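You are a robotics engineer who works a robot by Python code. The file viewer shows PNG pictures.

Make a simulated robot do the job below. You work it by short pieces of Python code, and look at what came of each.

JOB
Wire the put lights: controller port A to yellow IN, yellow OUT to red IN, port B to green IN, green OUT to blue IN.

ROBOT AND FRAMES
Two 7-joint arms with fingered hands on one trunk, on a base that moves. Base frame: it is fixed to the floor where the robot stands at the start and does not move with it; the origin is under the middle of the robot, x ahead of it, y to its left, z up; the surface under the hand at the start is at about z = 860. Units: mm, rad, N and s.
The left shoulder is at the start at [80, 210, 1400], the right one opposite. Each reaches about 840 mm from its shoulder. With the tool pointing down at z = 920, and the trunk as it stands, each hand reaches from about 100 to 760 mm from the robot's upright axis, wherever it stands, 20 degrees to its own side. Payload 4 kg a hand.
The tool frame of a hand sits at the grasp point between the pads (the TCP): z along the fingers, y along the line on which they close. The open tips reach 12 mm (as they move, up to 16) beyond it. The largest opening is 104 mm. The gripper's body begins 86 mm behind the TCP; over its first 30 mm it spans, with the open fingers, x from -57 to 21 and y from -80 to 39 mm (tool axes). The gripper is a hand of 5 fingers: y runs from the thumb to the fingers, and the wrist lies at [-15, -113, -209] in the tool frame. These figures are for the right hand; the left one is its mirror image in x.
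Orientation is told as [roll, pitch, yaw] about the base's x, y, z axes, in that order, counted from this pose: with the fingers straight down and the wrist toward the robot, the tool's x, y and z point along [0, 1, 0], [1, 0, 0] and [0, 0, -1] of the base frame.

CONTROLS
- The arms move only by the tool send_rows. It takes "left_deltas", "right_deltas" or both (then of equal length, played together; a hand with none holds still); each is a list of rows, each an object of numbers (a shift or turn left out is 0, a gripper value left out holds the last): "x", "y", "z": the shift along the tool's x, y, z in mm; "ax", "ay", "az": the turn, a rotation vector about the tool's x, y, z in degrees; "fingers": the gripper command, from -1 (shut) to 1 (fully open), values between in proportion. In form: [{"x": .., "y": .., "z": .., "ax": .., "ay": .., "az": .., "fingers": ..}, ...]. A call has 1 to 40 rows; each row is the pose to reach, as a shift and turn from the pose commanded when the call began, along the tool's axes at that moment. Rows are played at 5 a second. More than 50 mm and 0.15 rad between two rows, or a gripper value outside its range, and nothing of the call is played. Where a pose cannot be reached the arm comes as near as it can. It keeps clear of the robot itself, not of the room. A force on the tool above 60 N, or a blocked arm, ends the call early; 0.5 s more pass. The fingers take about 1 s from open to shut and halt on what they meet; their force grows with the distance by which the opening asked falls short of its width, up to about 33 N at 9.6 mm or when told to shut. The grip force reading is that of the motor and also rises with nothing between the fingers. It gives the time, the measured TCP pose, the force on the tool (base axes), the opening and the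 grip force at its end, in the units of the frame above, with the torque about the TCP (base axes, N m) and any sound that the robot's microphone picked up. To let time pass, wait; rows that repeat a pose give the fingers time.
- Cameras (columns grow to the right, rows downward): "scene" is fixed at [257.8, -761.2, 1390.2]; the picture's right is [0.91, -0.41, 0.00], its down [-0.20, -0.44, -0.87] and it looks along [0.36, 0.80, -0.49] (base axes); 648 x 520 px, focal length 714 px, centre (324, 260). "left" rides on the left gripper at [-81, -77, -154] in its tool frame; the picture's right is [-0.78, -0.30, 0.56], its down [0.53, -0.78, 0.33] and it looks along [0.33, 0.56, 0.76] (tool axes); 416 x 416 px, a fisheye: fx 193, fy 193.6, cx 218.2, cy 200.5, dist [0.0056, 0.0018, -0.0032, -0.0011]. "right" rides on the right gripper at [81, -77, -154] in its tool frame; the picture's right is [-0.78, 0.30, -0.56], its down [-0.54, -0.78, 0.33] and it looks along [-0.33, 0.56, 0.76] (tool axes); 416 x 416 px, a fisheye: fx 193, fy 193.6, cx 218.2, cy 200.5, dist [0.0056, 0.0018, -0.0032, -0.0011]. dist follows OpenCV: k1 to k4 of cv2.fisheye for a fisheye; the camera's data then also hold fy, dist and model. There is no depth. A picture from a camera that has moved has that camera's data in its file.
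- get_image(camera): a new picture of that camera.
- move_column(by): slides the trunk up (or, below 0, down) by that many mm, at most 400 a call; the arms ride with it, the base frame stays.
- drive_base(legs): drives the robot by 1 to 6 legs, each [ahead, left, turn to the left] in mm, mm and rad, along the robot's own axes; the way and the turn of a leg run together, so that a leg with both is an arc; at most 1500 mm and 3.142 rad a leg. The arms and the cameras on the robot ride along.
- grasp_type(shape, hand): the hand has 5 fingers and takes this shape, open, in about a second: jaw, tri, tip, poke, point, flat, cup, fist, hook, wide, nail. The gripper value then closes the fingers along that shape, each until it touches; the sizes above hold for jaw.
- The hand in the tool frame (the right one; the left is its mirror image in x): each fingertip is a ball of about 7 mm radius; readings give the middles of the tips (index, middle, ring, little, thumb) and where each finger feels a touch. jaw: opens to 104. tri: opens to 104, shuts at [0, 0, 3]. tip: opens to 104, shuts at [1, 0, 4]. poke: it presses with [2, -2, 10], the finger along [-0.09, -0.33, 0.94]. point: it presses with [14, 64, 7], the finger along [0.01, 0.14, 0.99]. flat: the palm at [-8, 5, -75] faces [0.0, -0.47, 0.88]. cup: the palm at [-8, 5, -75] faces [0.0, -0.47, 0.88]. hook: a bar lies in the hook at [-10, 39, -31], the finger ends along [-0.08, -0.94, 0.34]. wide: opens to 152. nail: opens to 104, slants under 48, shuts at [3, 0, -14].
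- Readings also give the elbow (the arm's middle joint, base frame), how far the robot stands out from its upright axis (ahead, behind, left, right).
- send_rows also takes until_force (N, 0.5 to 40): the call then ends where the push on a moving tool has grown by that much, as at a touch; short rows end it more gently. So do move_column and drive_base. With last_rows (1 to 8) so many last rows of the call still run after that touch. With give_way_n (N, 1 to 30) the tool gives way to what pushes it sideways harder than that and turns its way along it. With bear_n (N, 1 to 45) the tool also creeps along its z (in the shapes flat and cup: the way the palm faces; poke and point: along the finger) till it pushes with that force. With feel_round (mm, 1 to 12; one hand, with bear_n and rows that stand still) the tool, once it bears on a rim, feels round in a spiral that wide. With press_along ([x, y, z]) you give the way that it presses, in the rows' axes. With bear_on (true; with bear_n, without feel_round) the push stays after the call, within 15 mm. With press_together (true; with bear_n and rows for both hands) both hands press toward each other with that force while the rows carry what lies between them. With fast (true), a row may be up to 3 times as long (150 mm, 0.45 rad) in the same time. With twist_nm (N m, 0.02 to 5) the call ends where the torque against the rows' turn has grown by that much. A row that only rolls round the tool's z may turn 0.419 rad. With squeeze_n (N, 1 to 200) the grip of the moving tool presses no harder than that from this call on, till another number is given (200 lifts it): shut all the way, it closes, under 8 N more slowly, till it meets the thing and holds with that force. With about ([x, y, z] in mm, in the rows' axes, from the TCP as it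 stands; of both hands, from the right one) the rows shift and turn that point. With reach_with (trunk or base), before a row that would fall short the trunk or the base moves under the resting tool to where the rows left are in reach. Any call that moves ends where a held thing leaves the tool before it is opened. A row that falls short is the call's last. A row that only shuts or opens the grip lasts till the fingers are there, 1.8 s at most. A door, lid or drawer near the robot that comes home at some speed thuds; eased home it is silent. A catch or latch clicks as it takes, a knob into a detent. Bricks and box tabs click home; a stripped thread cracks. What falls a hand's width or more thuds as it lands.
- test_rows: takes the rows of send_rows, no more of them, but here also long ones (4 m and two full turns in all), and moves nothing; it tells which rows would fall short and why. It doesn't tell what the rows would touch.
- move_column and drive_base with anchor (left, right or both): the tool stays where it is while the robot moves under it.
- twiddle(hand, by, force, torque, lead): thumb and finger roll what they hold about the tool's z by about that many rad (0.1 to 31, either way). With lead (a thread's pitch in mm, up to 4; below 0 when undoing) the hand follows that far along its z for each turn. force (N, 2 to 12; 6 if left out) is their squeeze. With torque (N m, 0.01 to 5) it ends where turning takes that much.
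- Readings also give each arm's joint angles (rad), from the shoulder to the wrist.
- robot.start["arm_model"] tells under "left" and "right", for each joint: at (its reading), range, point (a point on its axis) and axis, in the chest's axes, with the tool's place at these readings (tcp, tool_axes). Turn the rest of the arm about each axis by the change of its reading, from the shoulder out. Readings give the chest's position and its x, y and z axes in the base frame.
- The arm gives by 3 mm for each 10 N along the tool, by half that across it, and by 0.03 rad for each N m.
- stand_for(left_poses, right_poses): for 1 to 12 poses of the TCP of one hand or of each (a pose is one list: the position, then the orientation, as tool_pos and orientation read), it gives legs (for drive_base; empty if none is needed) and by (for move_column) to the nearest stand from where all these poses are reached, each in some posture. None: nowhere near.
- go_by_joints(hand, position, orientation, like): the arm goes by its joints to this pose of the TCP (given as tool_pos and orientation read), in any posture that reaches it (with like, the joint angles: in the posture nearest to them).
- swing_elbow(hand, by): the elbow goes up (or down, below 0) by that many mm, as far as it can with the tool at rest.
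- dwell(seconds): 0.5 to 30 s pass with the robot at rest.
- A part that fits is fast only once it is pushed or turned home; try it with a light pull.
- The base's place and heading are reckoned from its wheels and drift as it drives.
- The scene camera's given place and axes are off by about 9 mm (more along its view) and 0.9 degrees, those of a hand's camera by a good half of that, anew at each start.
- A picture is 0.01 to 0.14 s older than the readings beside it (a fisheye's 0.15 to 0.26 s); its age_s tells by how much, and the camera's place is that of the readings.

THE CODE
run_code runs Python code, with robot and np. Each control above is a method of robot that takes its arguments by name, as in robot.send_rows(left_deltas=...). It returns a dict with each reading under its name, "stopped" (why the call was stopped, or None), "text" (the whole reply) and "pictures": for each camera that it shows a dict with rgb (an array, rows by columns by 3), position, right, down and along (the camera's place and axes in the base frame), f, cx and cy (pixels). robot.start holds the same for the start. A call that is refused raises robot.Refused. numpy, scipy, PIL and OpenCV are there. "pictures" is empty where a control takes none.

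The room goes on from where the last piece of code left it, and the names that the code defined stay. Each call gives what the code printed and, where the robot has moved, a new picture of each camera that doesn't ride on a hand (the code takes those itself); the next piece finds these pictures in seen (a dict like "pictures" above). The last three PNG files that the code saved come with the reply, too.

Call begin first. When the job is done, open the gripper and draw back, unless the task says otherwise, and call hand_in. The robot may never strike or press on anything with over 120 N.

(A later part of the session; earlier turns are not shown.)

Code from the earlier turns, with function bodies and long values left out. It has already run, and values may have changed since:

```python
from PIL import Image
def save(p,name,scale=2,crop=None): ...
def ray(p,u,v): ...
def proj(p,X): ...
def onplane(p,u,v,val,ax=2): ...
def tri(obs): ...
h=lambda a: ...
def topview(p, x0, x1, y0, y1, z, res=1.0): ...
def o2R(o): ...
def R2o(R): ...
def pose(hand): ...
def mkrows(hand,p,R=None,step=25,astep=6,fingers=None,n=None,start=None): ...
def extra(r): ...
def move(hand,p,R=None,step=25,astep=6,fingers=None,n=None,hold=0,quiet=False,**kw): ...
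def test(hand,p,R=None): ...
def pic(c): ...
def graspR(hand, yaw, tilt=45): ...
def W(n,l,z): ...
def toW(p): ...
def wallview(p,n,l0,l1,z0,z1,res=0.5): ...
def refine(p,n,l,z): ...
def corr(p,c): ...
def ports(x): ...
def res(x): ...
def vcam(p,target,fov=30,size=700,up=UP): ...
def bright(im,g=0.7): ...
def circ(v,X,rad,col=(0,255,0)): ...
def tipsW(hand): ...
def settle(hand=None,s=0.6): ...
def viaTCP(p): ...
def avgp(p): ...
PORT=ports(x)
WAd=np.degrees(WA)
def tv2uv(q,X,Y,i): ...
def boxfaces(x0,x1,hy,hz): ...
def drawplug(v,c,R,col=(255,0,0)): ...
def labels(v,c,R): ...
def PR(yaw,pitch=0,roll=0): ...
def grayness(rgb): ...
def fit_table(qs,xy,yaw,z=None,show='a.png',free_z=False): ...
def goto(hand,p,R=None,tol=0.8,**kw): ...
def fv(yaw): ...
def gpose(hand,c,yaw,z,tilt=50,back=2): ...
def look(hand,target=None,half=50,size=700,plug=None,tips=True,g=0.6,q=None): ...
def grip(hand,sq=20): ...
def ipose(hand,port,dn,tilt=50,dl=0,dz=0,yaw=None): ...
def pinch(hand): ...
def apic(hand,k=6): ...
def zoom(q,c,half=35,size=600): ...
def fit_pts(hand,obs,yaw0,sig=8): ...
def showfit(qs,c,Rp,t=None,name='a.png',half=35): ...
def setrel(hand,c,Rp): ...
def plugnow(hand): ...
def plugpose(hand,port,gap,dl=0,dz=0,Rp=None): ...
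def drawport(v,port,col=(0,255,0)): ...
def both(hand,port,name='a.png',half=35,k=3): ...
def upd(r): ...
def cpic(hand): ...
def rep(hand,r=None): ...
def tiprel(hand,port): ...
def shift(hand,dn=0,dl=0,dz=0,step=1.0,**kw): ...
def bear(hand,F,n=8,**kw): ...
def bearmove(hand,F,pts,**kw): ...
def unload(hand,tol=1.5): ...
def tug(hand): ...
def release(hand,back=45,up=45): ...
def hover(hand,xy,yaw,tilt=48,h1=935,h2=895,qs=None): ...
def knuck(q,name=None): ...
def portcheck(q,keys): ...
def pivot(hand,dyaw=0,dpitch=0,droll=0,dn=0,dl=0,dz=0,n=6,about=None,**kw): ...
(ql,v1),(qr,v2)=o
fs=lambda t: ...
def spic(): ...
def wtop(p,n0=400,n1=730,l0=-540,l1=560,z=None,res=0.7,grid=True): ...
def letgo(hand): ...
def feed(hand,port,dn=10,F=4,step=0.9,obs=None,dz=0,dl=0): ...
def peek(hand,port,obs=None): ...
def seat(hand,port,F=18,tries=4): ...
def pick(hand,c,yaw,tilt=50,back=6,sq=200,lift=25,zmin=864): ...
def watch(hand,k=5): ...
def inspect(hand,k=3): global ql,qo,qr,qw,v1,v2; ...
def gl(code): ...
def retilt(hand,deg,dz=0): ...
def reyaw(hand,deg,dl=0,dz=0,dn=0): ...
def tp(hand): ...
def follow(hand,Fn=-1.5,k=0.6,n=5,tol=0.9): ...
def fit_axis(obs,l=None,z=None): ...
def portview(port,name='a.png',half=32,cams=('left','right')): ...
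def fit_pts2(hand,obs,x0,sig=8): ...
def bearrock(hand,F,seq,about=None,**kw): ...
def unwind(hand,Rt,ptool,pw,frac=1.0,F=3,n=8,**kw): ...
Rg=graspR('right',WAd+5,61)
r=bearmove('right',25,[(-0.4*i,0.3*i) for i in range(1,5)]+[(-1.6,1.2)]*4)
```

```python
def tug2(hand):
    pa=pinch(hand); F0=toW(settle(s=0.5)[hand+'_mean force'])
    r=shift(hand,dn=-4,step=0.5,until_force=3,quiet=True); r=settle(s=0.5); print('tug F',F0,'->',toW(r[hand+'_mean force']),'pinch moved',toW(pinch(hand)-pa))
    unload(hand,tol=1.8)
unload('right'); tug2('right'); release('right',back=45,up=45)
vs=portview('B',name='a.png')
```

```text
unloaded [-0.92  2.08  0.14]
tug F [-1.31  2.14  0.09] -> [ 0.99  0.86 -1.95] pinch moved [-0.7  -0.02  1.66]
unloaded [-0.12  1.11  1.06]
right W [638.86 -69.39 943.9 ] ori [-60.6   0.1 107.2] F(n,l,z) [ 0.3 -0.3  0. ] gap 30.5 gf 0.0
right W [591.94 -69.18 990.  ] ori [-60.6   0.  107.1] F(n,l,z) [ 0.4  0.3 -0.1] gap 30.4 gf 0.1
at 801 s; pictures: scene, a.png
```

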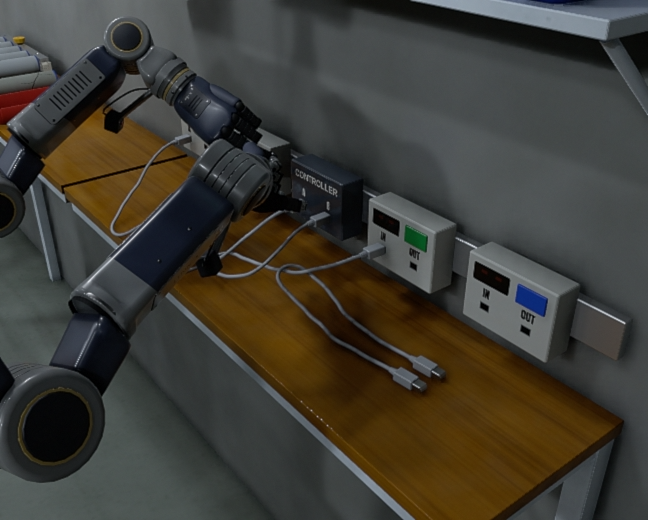

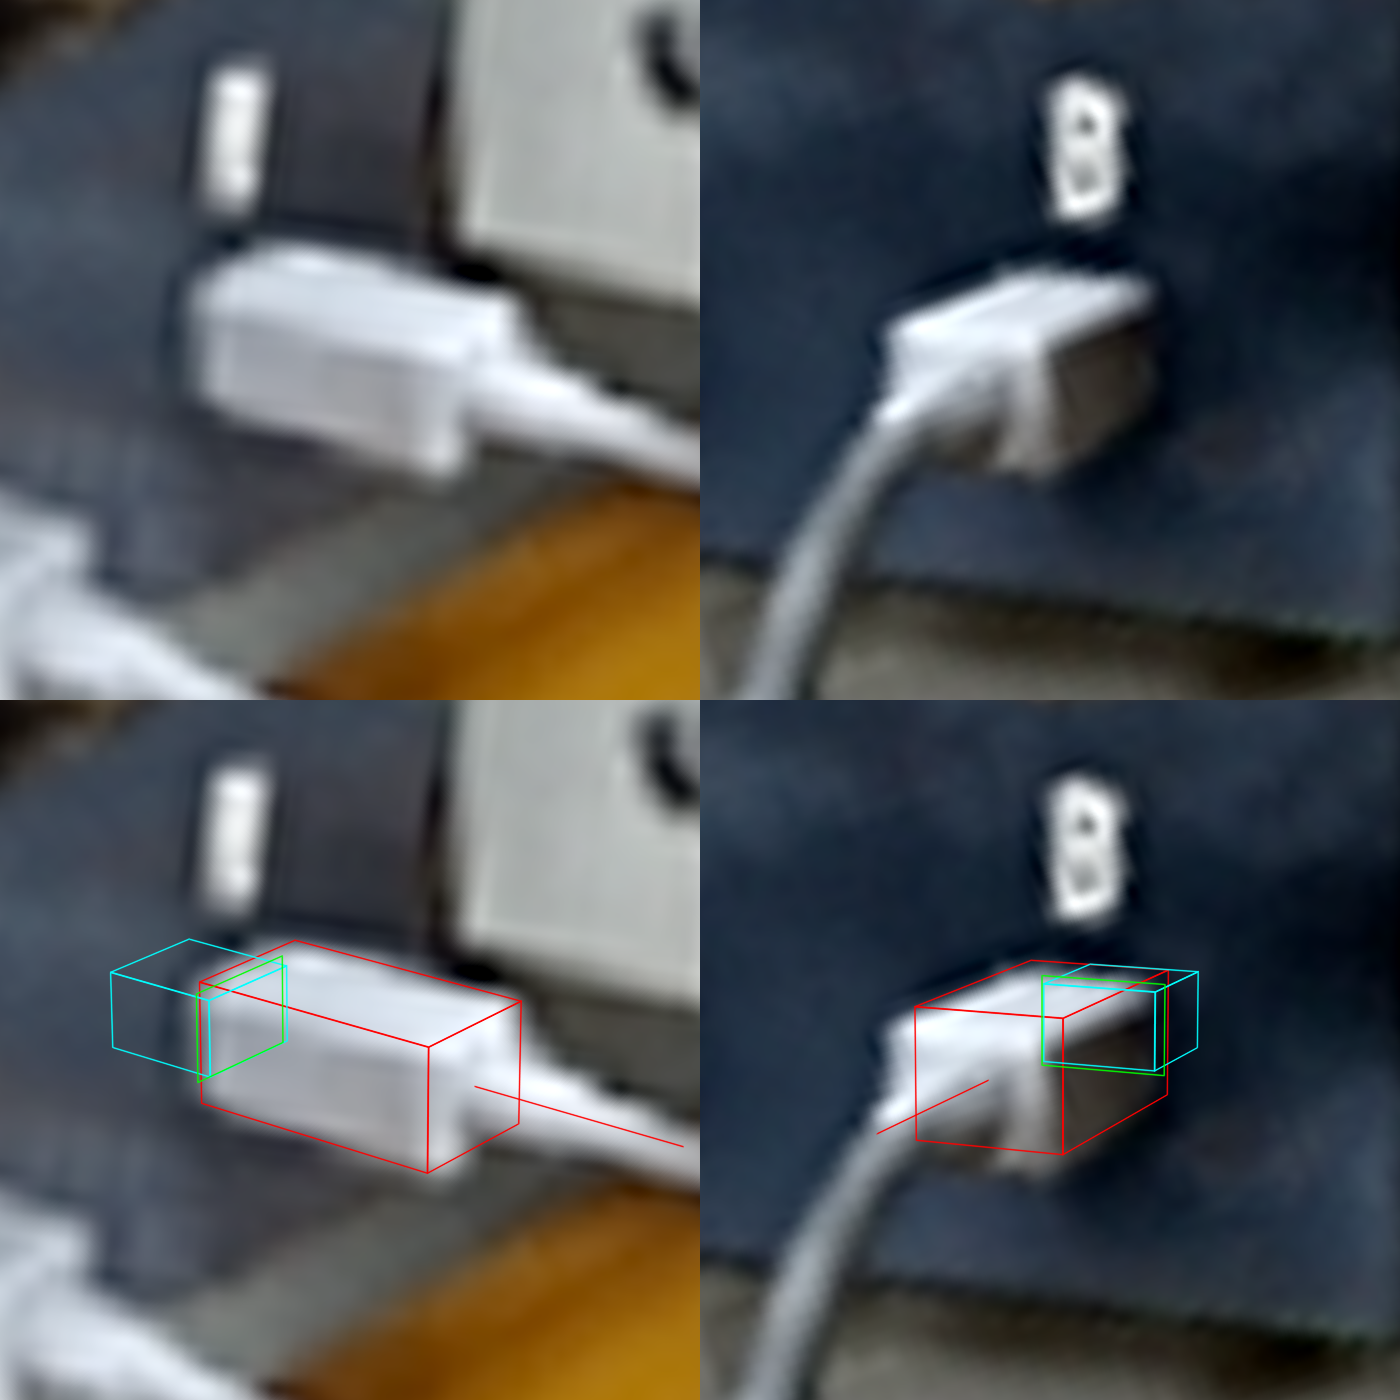

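```python
goto('left',W(595,70,1020),graspR('left',WAd-12,45),step=12,tol=3)
goto('right',W(570,-270,1030),graspR('right',WAd-30,42),step=15,astep=4,tol=3,fingers=-0.57)
settle(); qs_=spic(); qr_=apic('right',2)
Image.fromarray(np.vstack([wtop(q,420,700,-450,60,z=872,res=0.5) for q in (qs_,qr_)])).save('a.png')
c1=W(605,-340,866); y1=WAd-83
for z in (935,864):
    pg,Rg=gpose('right',c1,y1,z,47); print(test('right',pg,Rg)); print(toW(pg+Rg@np.array([81,-77,-154.])),toW(pg+Rg@np.array([-15,-113,-209.])))
```

```text
left W [ 595.51   70.42 1019.1 ] ori [ 45.1   0.1 -89.7] F(n,l,z) [ 0.2  0.1 -0.7] gap 14.0 gf 0.1
right W [ 571.5 -270.3 1029.1] ori [-42.2  -0.3  72.3] F(n,l,z) [-0.3  0.1  0. ] gap 21.0 gf 0.0
every row is in reach
right fingertips at the last pose, as now bent (base frame): [[679.0, -197.0, 935.0], [649.0, -175.0, 976.0], [647.0, -181.0, 993.0], [647.0, -183.0, 1006.0], [643.0, -209.0, 936.0]]
[ 507.54 -178.09  983.31] [ 474.89 -207.54 1091.03]
every row is in reach
right fingertips at the last pose, as now bent (base frame): [[679.0, -197.0, 864.0], [648.0, -175.0, 905.0], [647.0, -181.0, 922.0], [647.0, -183.0, 935.0], [643.0, -209.0, 865.0]]
[ 507.54 -178.09  912.31] [ 474.89 -207.54 1020.03]
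at 806 s; pictures: scene, a.png
```

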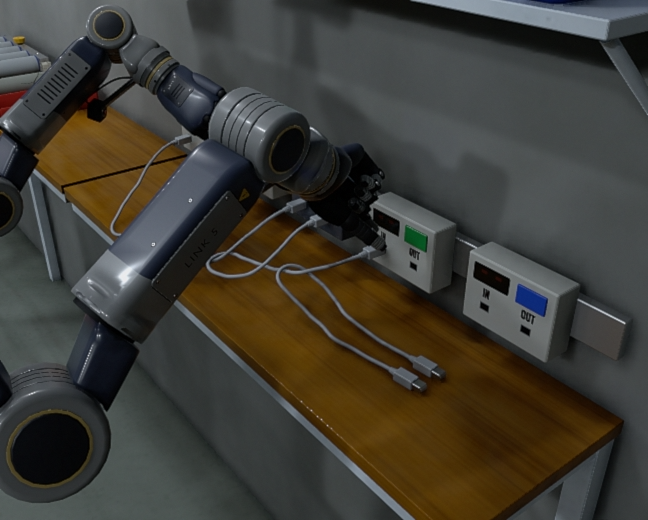

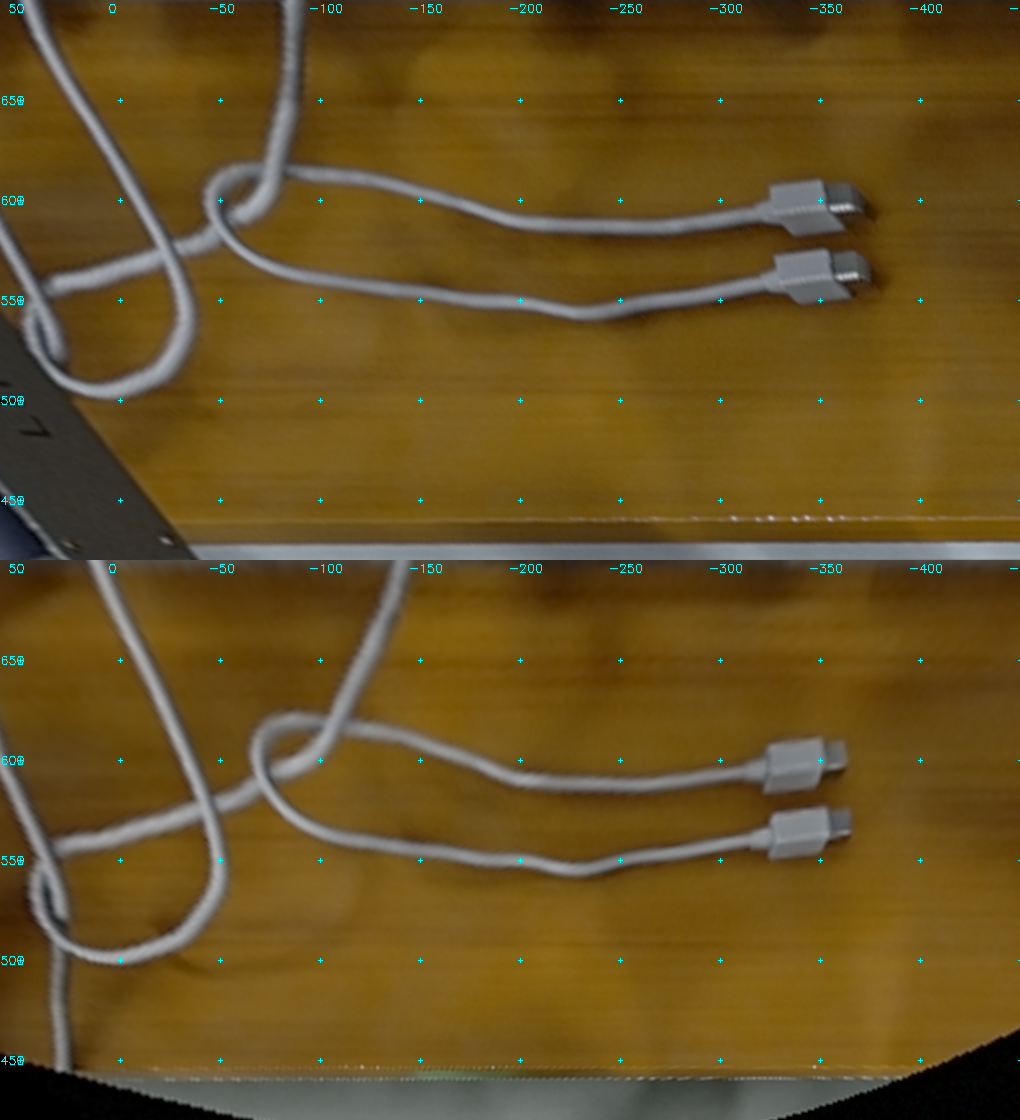

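```python
c1=W(602.5,-337.5,866.3); y1=WAd-85
pg,Rg=gpose('right',c1+W(-30,0,0),y1,1000,47); goto('right',pg,Rg,step=15,astep=4,tol=3)
pg,Rg=gpose('right',c1+W(-20,0,0),y1,925,47); goto('right',pg,Rg,step=12,tol=2); settle(); qa=cpic('right')
pg,Rg=gpose('right',c1+W(-3,0,0),y1,892,47); goto('right',pg,Rg,step=8); settle(); qb=cpic('right')
c1,y1=fit_table([qa,qb],c1[:2],y1,show='a.png'); print(toW(c1),y1-WAd); save(qb,'cam.png',2)
```

```text
right W [ 570.83 -331.64 1001.4 ] ori [-47.4   0.1  17.3] F(n,l,z) [-0.5 -0.2 -0.2] gap 21.0 gf 0.1
right W [ 580.87 -332.07  928.9 ] ori [-46.8   0.3  17. ] F(n,l,z) [ 1.  -0.   0.1] gap 21.0 gf 0.0
right W [ 601.25 -331.97  894.5 ] ori [-47.2  -0.1  17.3] F(n,l,z) [ 0.5 -0.6 -0.1] gap 21.0 gf 0.0
[ 603.7  -340.11  866.3 ] -85.92059731801109
at 816 s; pictures: scene, a.png, cam.png
```

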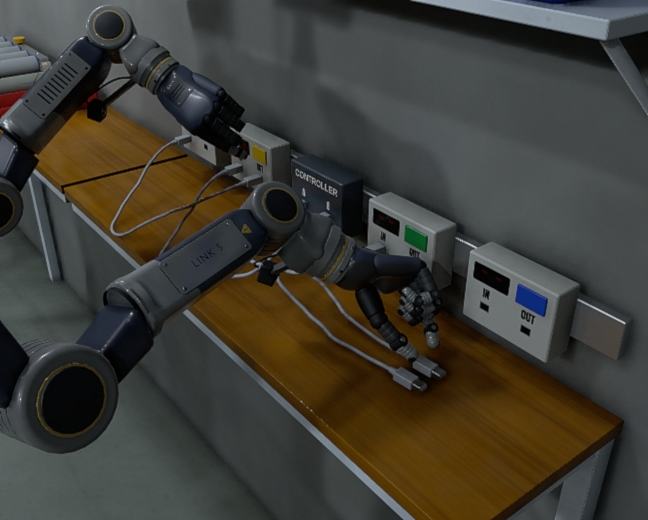

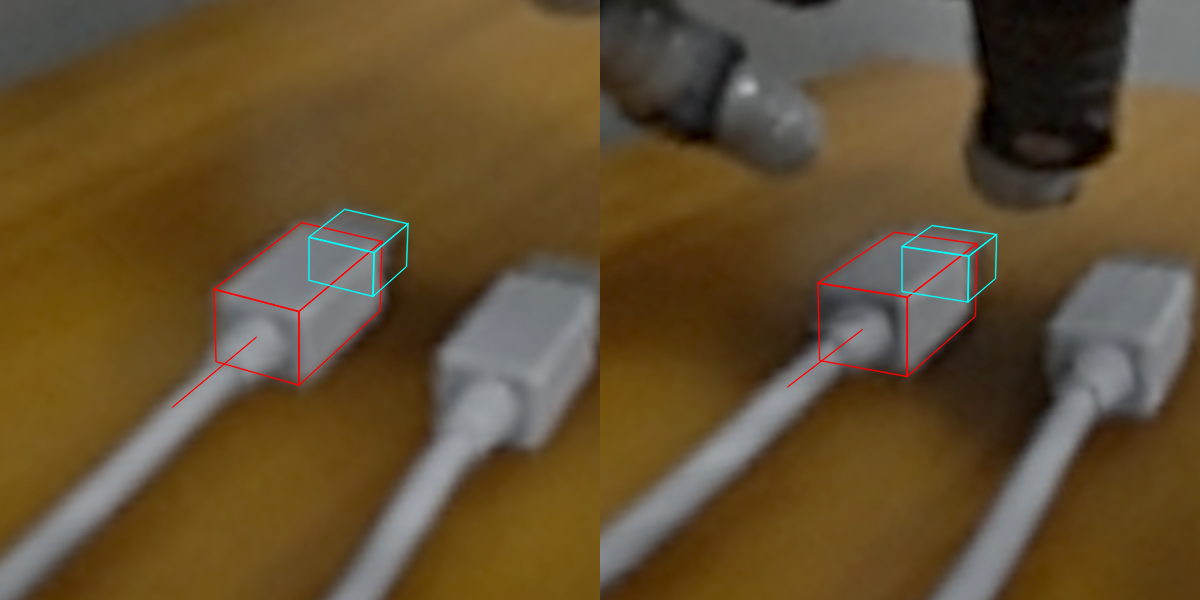

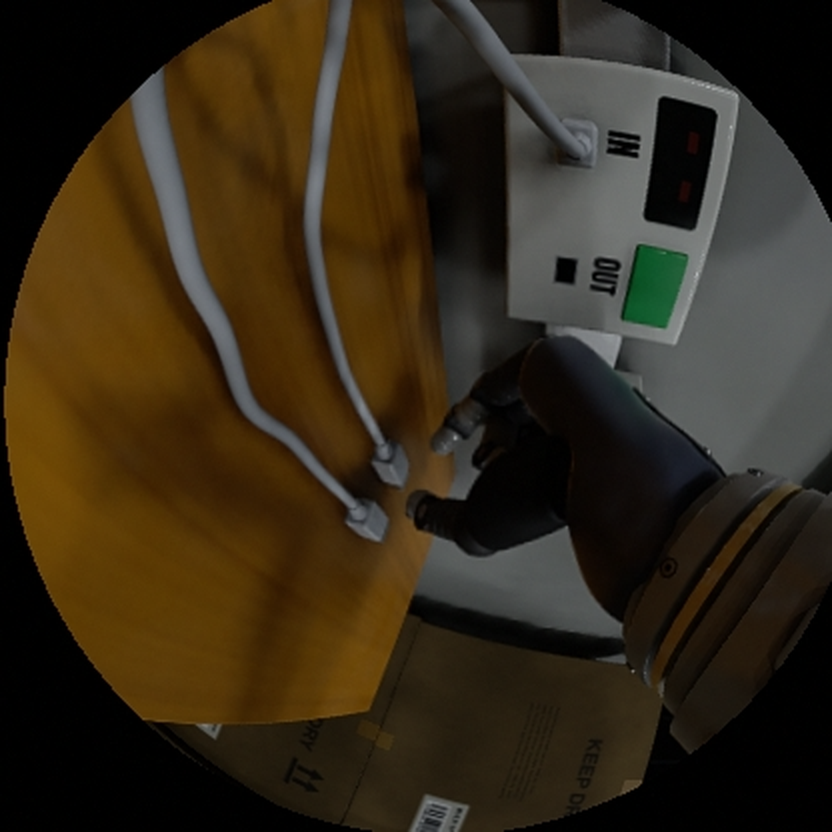

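```python
c1=W(603.4,-339,866.3)
ok=pick('right',c1,y1,tilt=47,back=7,sq=18,lift=25); print(ok); tp('right')
```

```text
right W [ 599.81 -328.69  871.4 ] ori [-46.6  -0.1  16.1] F(n,l,z) [ 0.  -0.7  0.9] gap 21.1 gf 0.1
  > right_touch: [-, -, -, -, [2.9, -22.8, 13.3]]
  > stopped in row 10 (right hand): the force on the tool changed by as much as was asked; the commanded pose now lies on the row's line, as far along as the tool got
pinch in plug [-7.87 -2.84  2.78]
right W [ 600.05 -328.54  871.8 ] ori [-46.8  -0.1  16.2] F(n,l,z) [-0.2  0.1  1.3] gap 9.2 gf 3.3
right W [ 599.91 -328.71  871.7 ] ori [-46.8  -0.1  16.2] F(n,l,z) [-0.3  1.   1.2] gap 10.5 gf 7.4
  > right_touch: [[0.9, 8.2, 4.7], -, -, -, [-0.1, -8.1, 3.6]]
[[0.4, 11.0, 3.2], [-8.4, -3.4, -56.8], [-25.0, -5.2, -64.0], [-36.9, -5.6, -69.6], [0.0, -13.9, 3.3]]
right W [ 601.07 -329.48  896.6 ] ori [-46.8  -0.1  16.2] F(n,l,z) [ 0.7 -0.1 -0.1] gap 10.5 gf 8.1
  > right_touch: [[0.7, 7.3, 3.7], -, -, -, [0.0, -7.8, 3.3]]
True
tips [array([ 612.1, -330.2,  894.4]), array([ 587.3, -332.3,  894.6])] [0.4, 11.0, 3.2] [0.0, -13.9, 3.3]
at 823 s; pictures: scene, b.png
```

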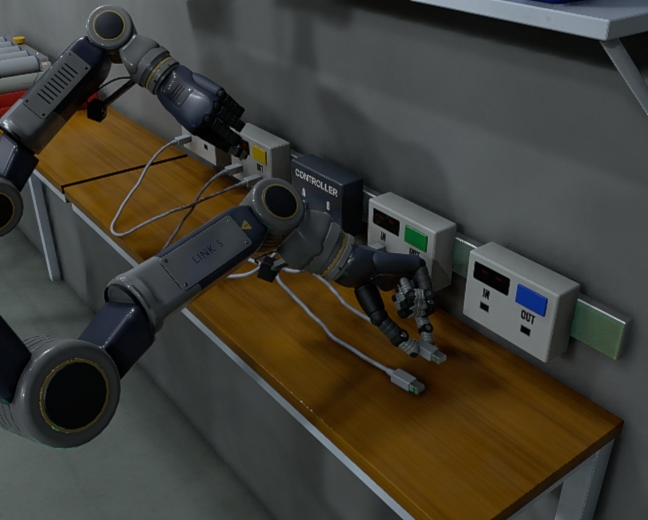

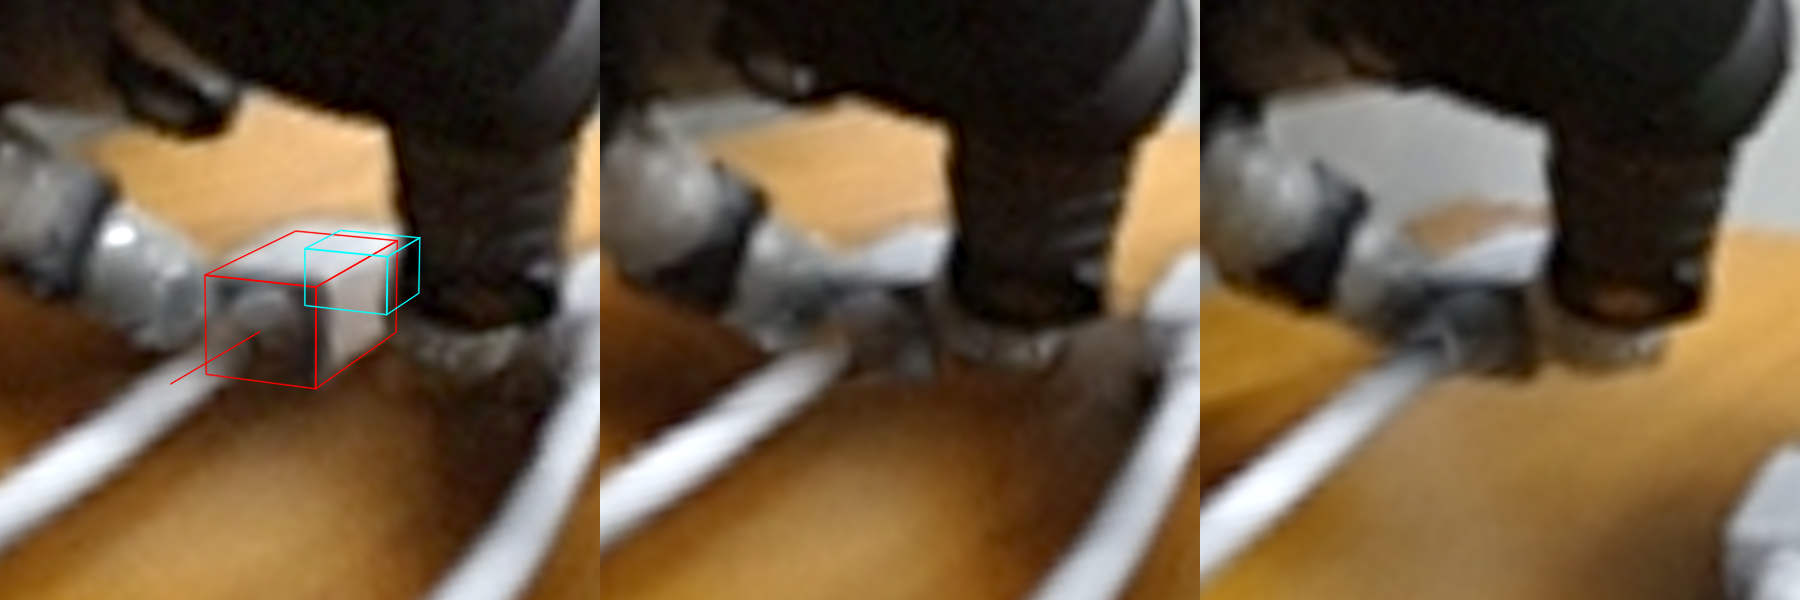

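```python
move('right',W(575,-310,935),graspR('right',WAd-68,47),step=8,astep=3,hold=1); tp('right')
move('right',W(570,-270,952),graspR('right',WAd-30,47),step=8,astep=3,hold=1); tp('right')
goto('right',W(595,-247,948),graspR('right',WAd+1,47),step=8,astep=3); tp('right')
goto('left',W(595,-120,1020),graspR('left',WAd-12,45),step=20,tol=4)
goto('left',W(612,-125,1006),graspR('left',WAd-12,45),step=10,tol=3)
settle(); inspect('right')
```

```text
right W [ 571.98 -309.28  934.6 ] ori [-46.9   0.1  34.1] F(n,l,z) [ 1.  -0.2  0.1] gap 10.6 gf 7.8
  > right_touch: [[0.6, 7.3, 3.4], -, -, -, [-0.3, -8.1, 3.4]]
tips [array([ 583. , -307.1,  932.1]), array([ 560. , -316.7,  932.4])] [0.4, 11.0, 3.2] [0.0, -13.9, 3.3]
right W [ 571.91 -272.23  952.1 ] ori [-47.   -0.3  72.4] F(n,l,z) [ 0.9  0.3 -0.1] gap 10.6 gf 8.1
  > right_touch: [[0.8, 6.7, 3.9], -, -, -, [0.3, -7.9, 2.7]]
tips [array([ 579.2, -263.7,  949.7]), array([ 567.1, -285.5,  949.8])] [0.4, 11.0, 3.2] [0.0, -13.9, 3.3]
right W [ 595.19 -246.87  947.7 ] ori [-47.1   0.1 103.2] F(n,l,z) [ 0.1  0.2 -0.3] gap 10.5 gf 8.0
tips [array([ 596.8, -235. ,  943.4]), array([ 597.4, -260.9,  945.7])] [1.9, 11.8, 4.2] [0.2, -14.1, 2.8]
left W [ 592.99 -119.23 1022.7 ] ori [ 45.1   0.2 -89.7] F(n,l,z) [-0.1  0.  -0.1] gap 14.0 gf 0.1
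left W [ 612.79 -122.79 1005.7 ] ori [ 44.9   0.2 -89.8] F(n,l,z) [ 0.3 -0.3 -0.7] gap 14.0 gf 0.1
right W [ 595.29 -247.19  948.35] ori [-47.1   0.  103.3] F(n,l,z) [0.3 0.  0.2] gap 10.5 gf 7.9
[1.9, 11.8, 4.2] [0.2, -14.1, 2.8]
at 838 s; pictures: scene, a.png
```

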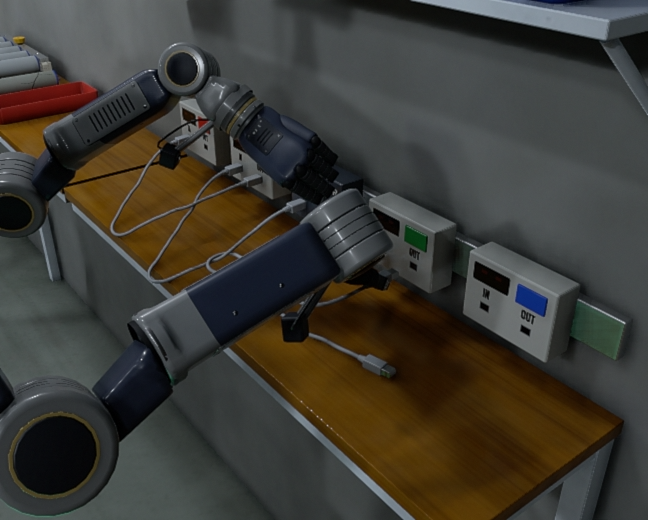

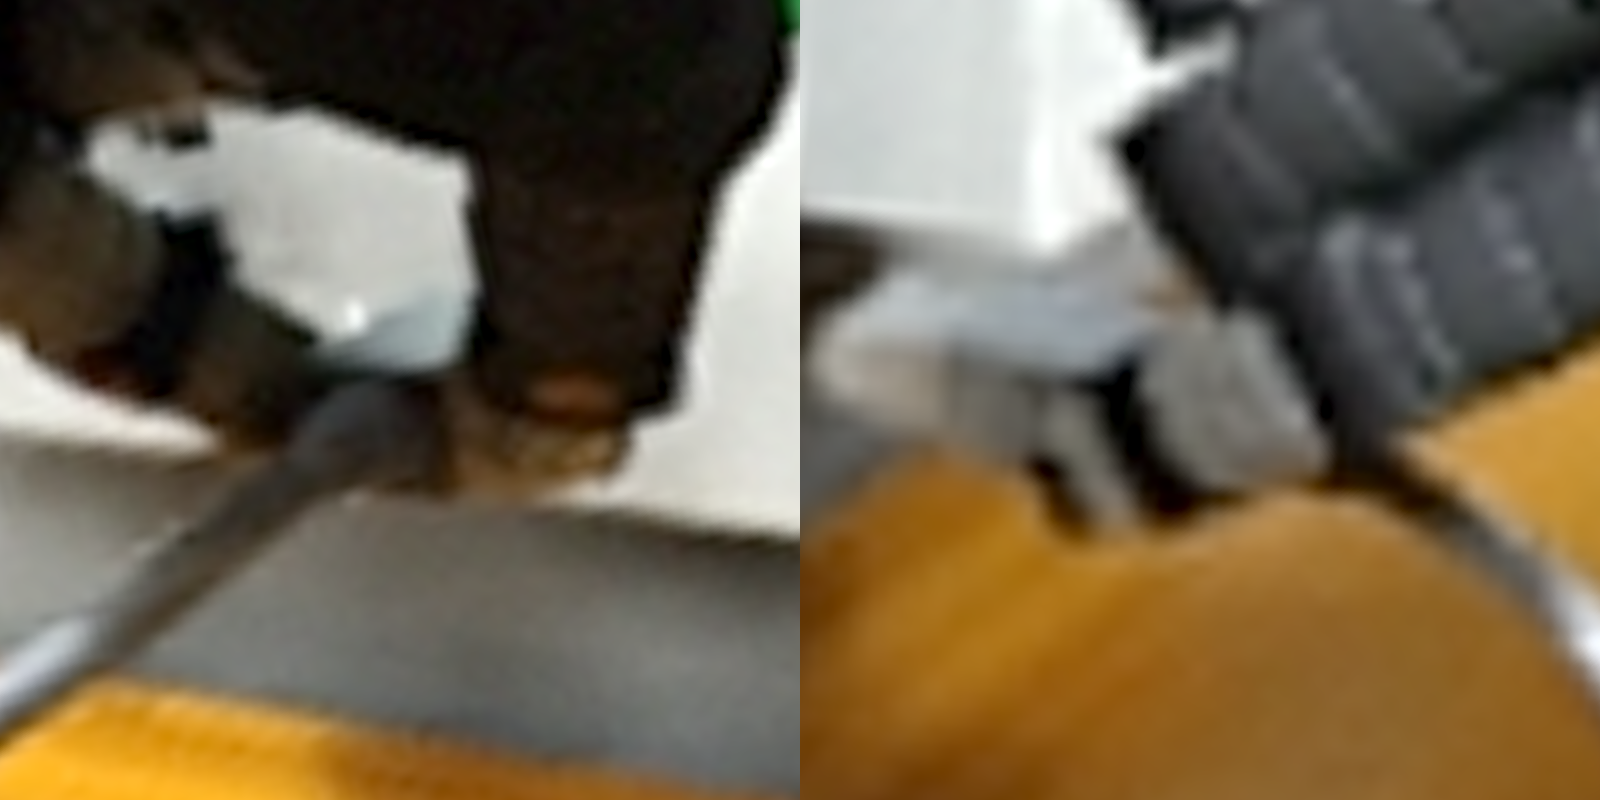

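```python
obs=[(v1,'rtl',(300,368)),(v1,'rtr',(442,378)),(v1,'rbr',(445,498)),(v1,'ftl',(432,295)),(v1,'boot',(262,482)),
     (v2,'ttl',(28,325)),(v2,'ttr',(95,265)),(v2,'tbl',(30,392)),(v2,'ftl',(140,335)),(v2,'fbl',(140,445)),(v2,'ftr',(215,265))]
c,Rp,t=fit_pts2('right',obs,[WAd,0,0]); showfit([qo,qw],c,Rp,t); setrel('right',c,Rp); print(tiprel('right','gOUT'))
portcheck(qw,['gOUT'])
v=zoom(qw,PORT['gOUT'],30,600); w=v['rgb'].copy(); drawport(v,'gOUT'); Image.fromarray(np.hstack([w,v['rgb']])).save('b.png')
```

```text
c [ 605.34 -248.48  944.02] ypr [10.45  3.52 -4.74] pinch in plug [-8.09 -0.22  1.66] shifts [-0.13  0.07 -0.28  0.88  1.51  0.06] cost 11.798908031831589
res [-6.  1. -3. -5.  8. 10. -7.  0. 55. -8.  3. -8.  5.  5.  4. -5. -8. -2. -4.  6.  3.  6.]
[-31.3   -2.02   2.11]
gOUT seen - model: dl 1.8 dz 0.5
at 838 s; pictures: a.png, b.png
```

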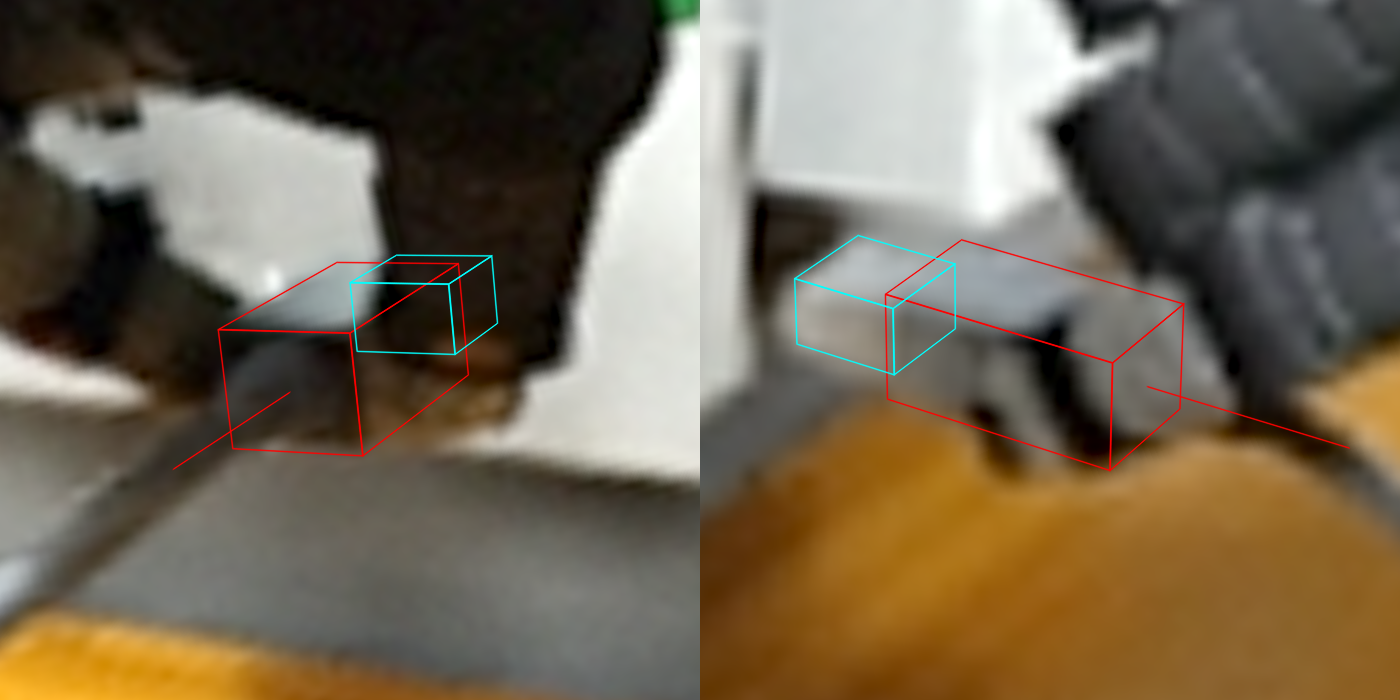

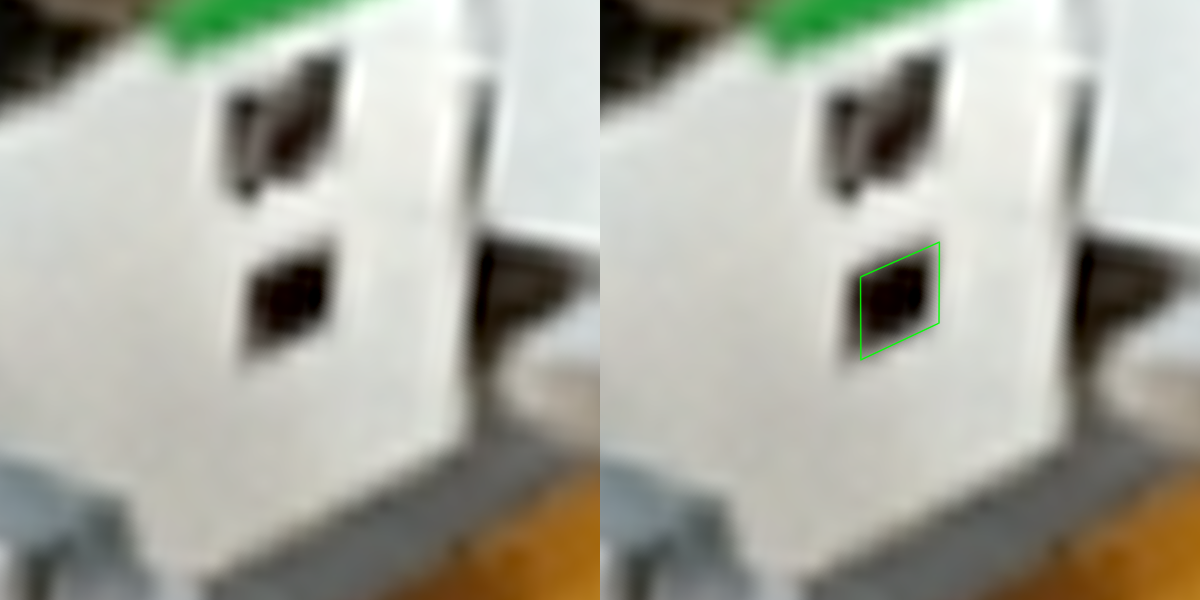

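```python
goto('right',*plugpose('right','gOUT',7,dz=-0.6,dl=0,Rp=PR(WAd,0.5,-1)),step=4,astep=2); tp('right')
o=both('right','gOUT')
```

```text
right W [ 620.07 -246.31  947.3 ] ori [-44.3  -3.7 105.1] F(n,l,z) [-0.2  1.  -0.8] gap 10.5 gf 8.5
tips [array([ 621. , -234.2,  943.7]), array([ 622.6, -260.1,  944.2])] [1.9, 11.8, 4.2] [0.2, -14.1, 2.8]
tip rel port (n,l,z) [-6.79  0.22 -0.81]
at 841 s; pictures: scene, a.png
```

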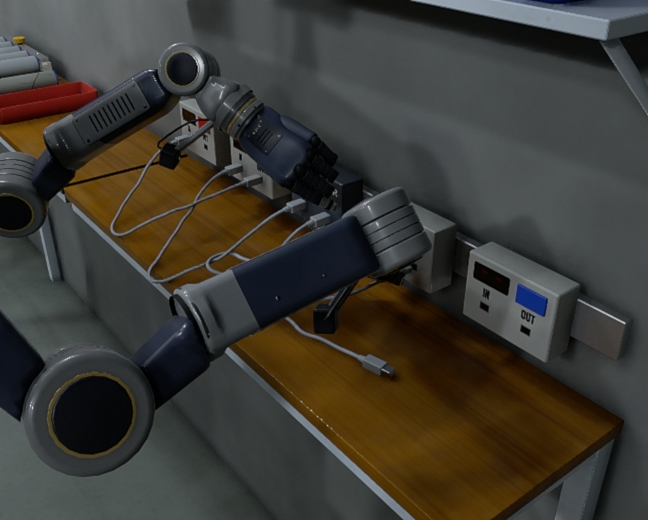

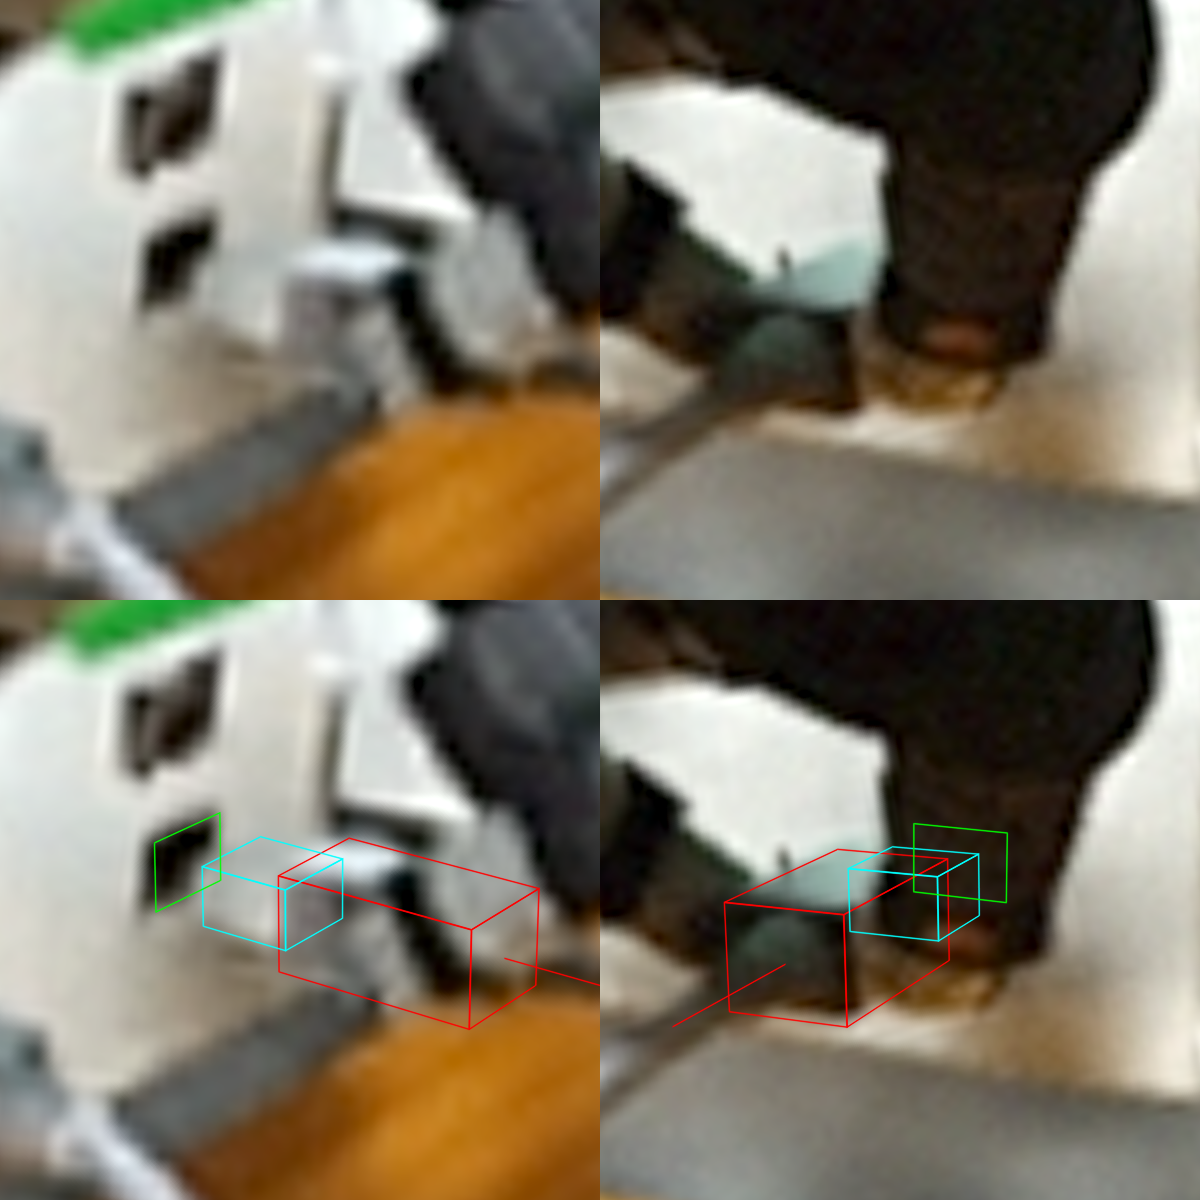

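```python
shift('right',dl=0.7,dz=-0.2,dn=1,step=0.6,hold=1,squeeze_n=14); print(tiprel('right','gOUT')); tp('right')
feed('right','gOUT',dn=11,F=2.5,step=0.7)
```

```text
right W [ 619.95 -246.39  947.3 ] ori [-44.3  -3.7 105.1] F(n,l,z) [ 0.9 -1.   0.8] gap 9.3 gf 5.8
  > right_touch: [[1.5, 5.7, 3.6], -, -, -, [0.1, -9.1, 2.9]]
[-6.79  0.22 -0.81]
tips [array([ 621.1, -236.4,  944.8]), array([ 622.9, -261.2,  944.1])] [1.0, 9.7, 3.4] [0.0, -15.1, 3.1]
[-6.79  0.22 -0.81] [1.0, 9.7, 3.4] [0.0, -15.1, 3.1]
right W [ 626.56 -246.08  947.4 ] ori [-44.3  -3.7 105.1] F(n,l,z) [-2.  -0.2 -0.4] gap 9.5 gf 8.5
  > right_touch: [[0.7, 6.4, 5.1], -, -, -, [0.6, -9.5, 3.0]]
  > stopped in row 13 (right hand): the force on the tool changed by as much as was asked; the commanded pose now lies on the row's line, as far along as the tool got
[-0.17  0.53 -0.71] [1.1, 10.8, 3.6] [1.0, -14.0, 3.1]
at 845 s; pictures: scene, a.png
```

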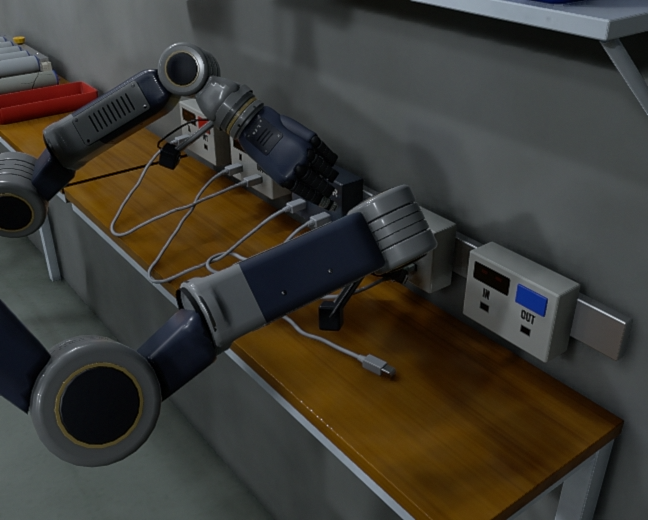

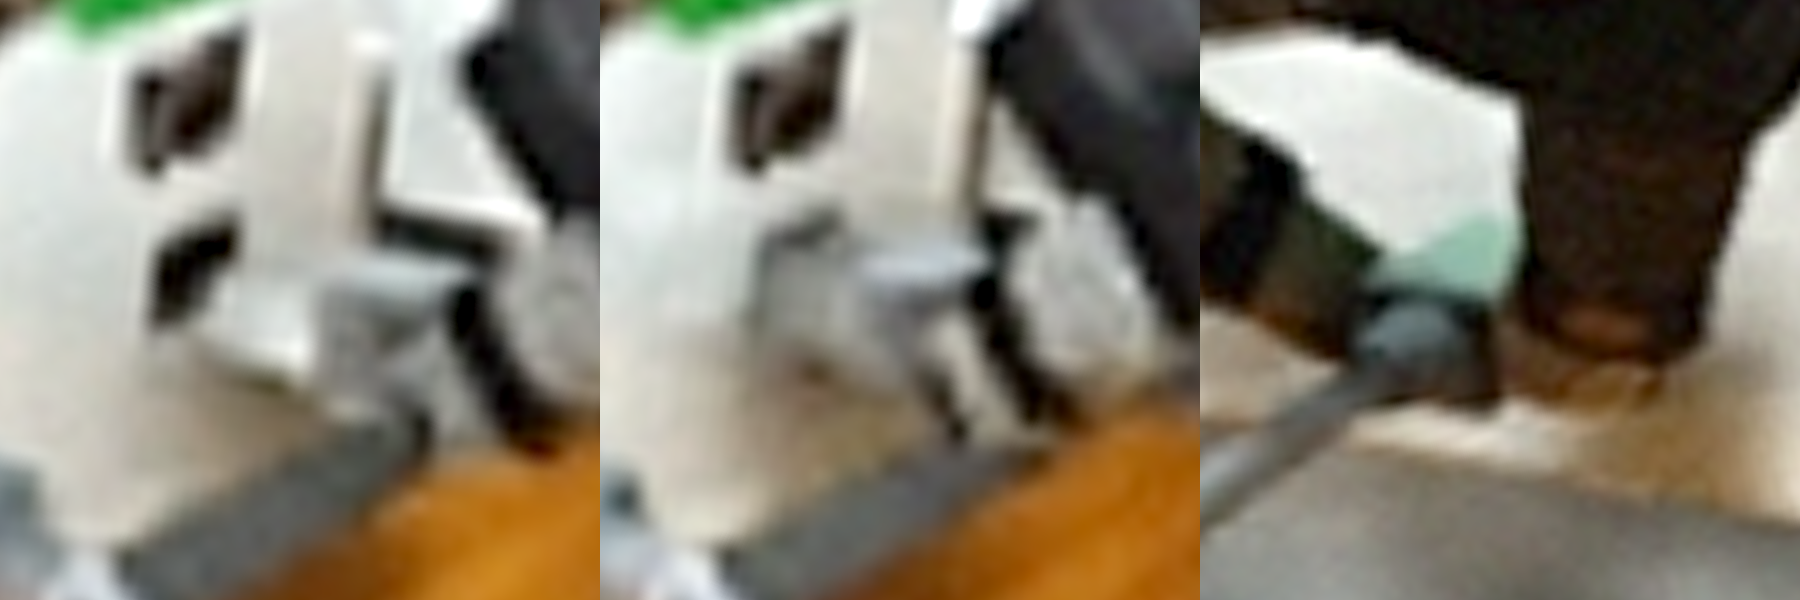

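```python
seq=[(0,0,0,0.3,0.3),(0,0,0,0.7,0.7),(0,0,2,1.0,1.0),(0,0,3,1.0,0.5),(0,0,0,0.5,0.5),(0,0,-3,0.5,0.5),(0,0,-1,0.5,0.5),(0,0,0,0.5,0.5)]
r=bearrock('right',5,seq); peek('right','gOUT')
```

```text
right W [ 627.36 -247.58  947.  ] ori [-44.3  -4.  105.3] F(n,l,z) [-4.3  0.6 -0.6] gap 9.3 gf 14.0
  > right_touch: [[2.7, 5.7, 4.2], -, -, -, [1.9, -9.2, 2.6]]
tips [array([ 626.3, -236.2,  942.4]), array([ 629.5, -261.2,  943.1])] [4.1, 11.1, 3.5] [1.0, -14.0, 3.1]
[ 0.72  0.39 -0.05] [4.1, 11.1, 3.5] [1.0, -14.0, 3.1]
at 847 s; pictures: scene, a.png
```

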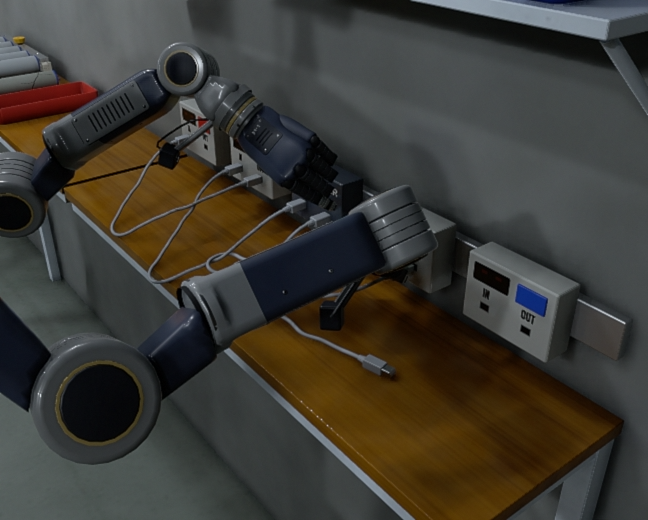

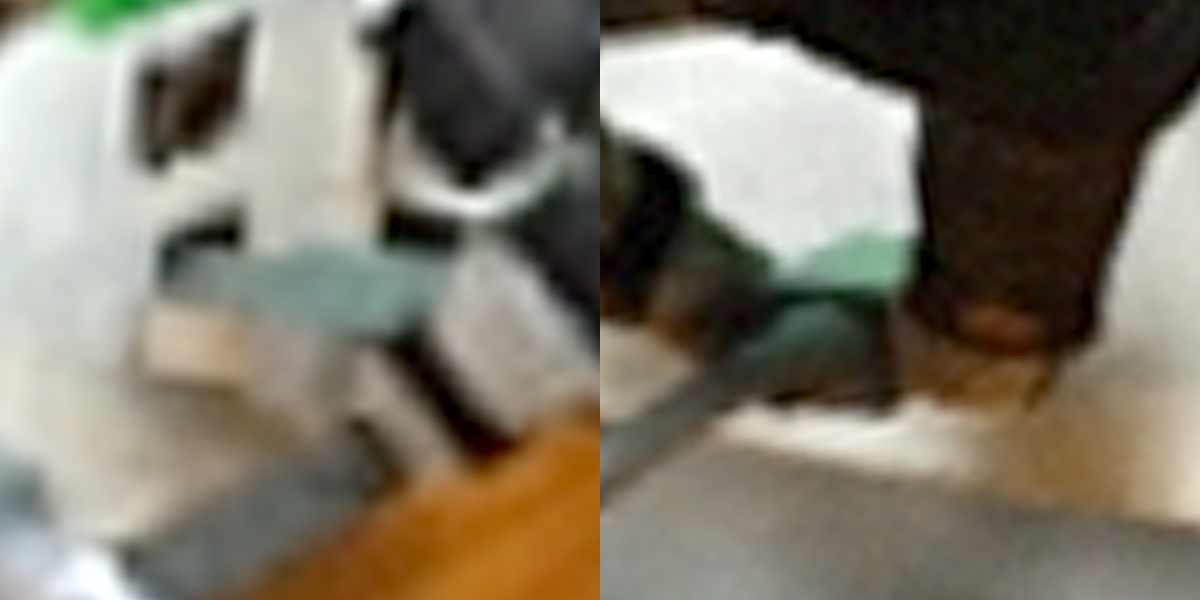

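```python
shift('right',dn=-6,step=1.5,hold=3,squeeze_n=8); tp('right'); settle(); inspect('right',k=4)
```

```text
right W [ 623.19 -244.64  947.9 ] ori [-44.3  -4.  105.3] F(n,l,z) [ 1.1  0.6 -0.6] gap 11.7 gf 3.3
  > right_touch: [[0.8, 7.2, 3.7], -, -, -, [1.0, -8.3, 2.9]]
tips [array([ 623.8, -232.9,  944.7]), array([ 625. , -259.8,  943.3])] [1.9, 11.4, 3.7] [1.8, -15.5, 3.2]
right W [ 623.78 -244.17  948.32] ori [-44.4  -4.  105.2] F(n,l,z) [ 0.  -0.4  0.7] gap 10.1 gf 3.7
[1.9, 11.4, 3.7] [1.5, -13.9, 2.4]
at 850 s; pictures: scene, a.png
```

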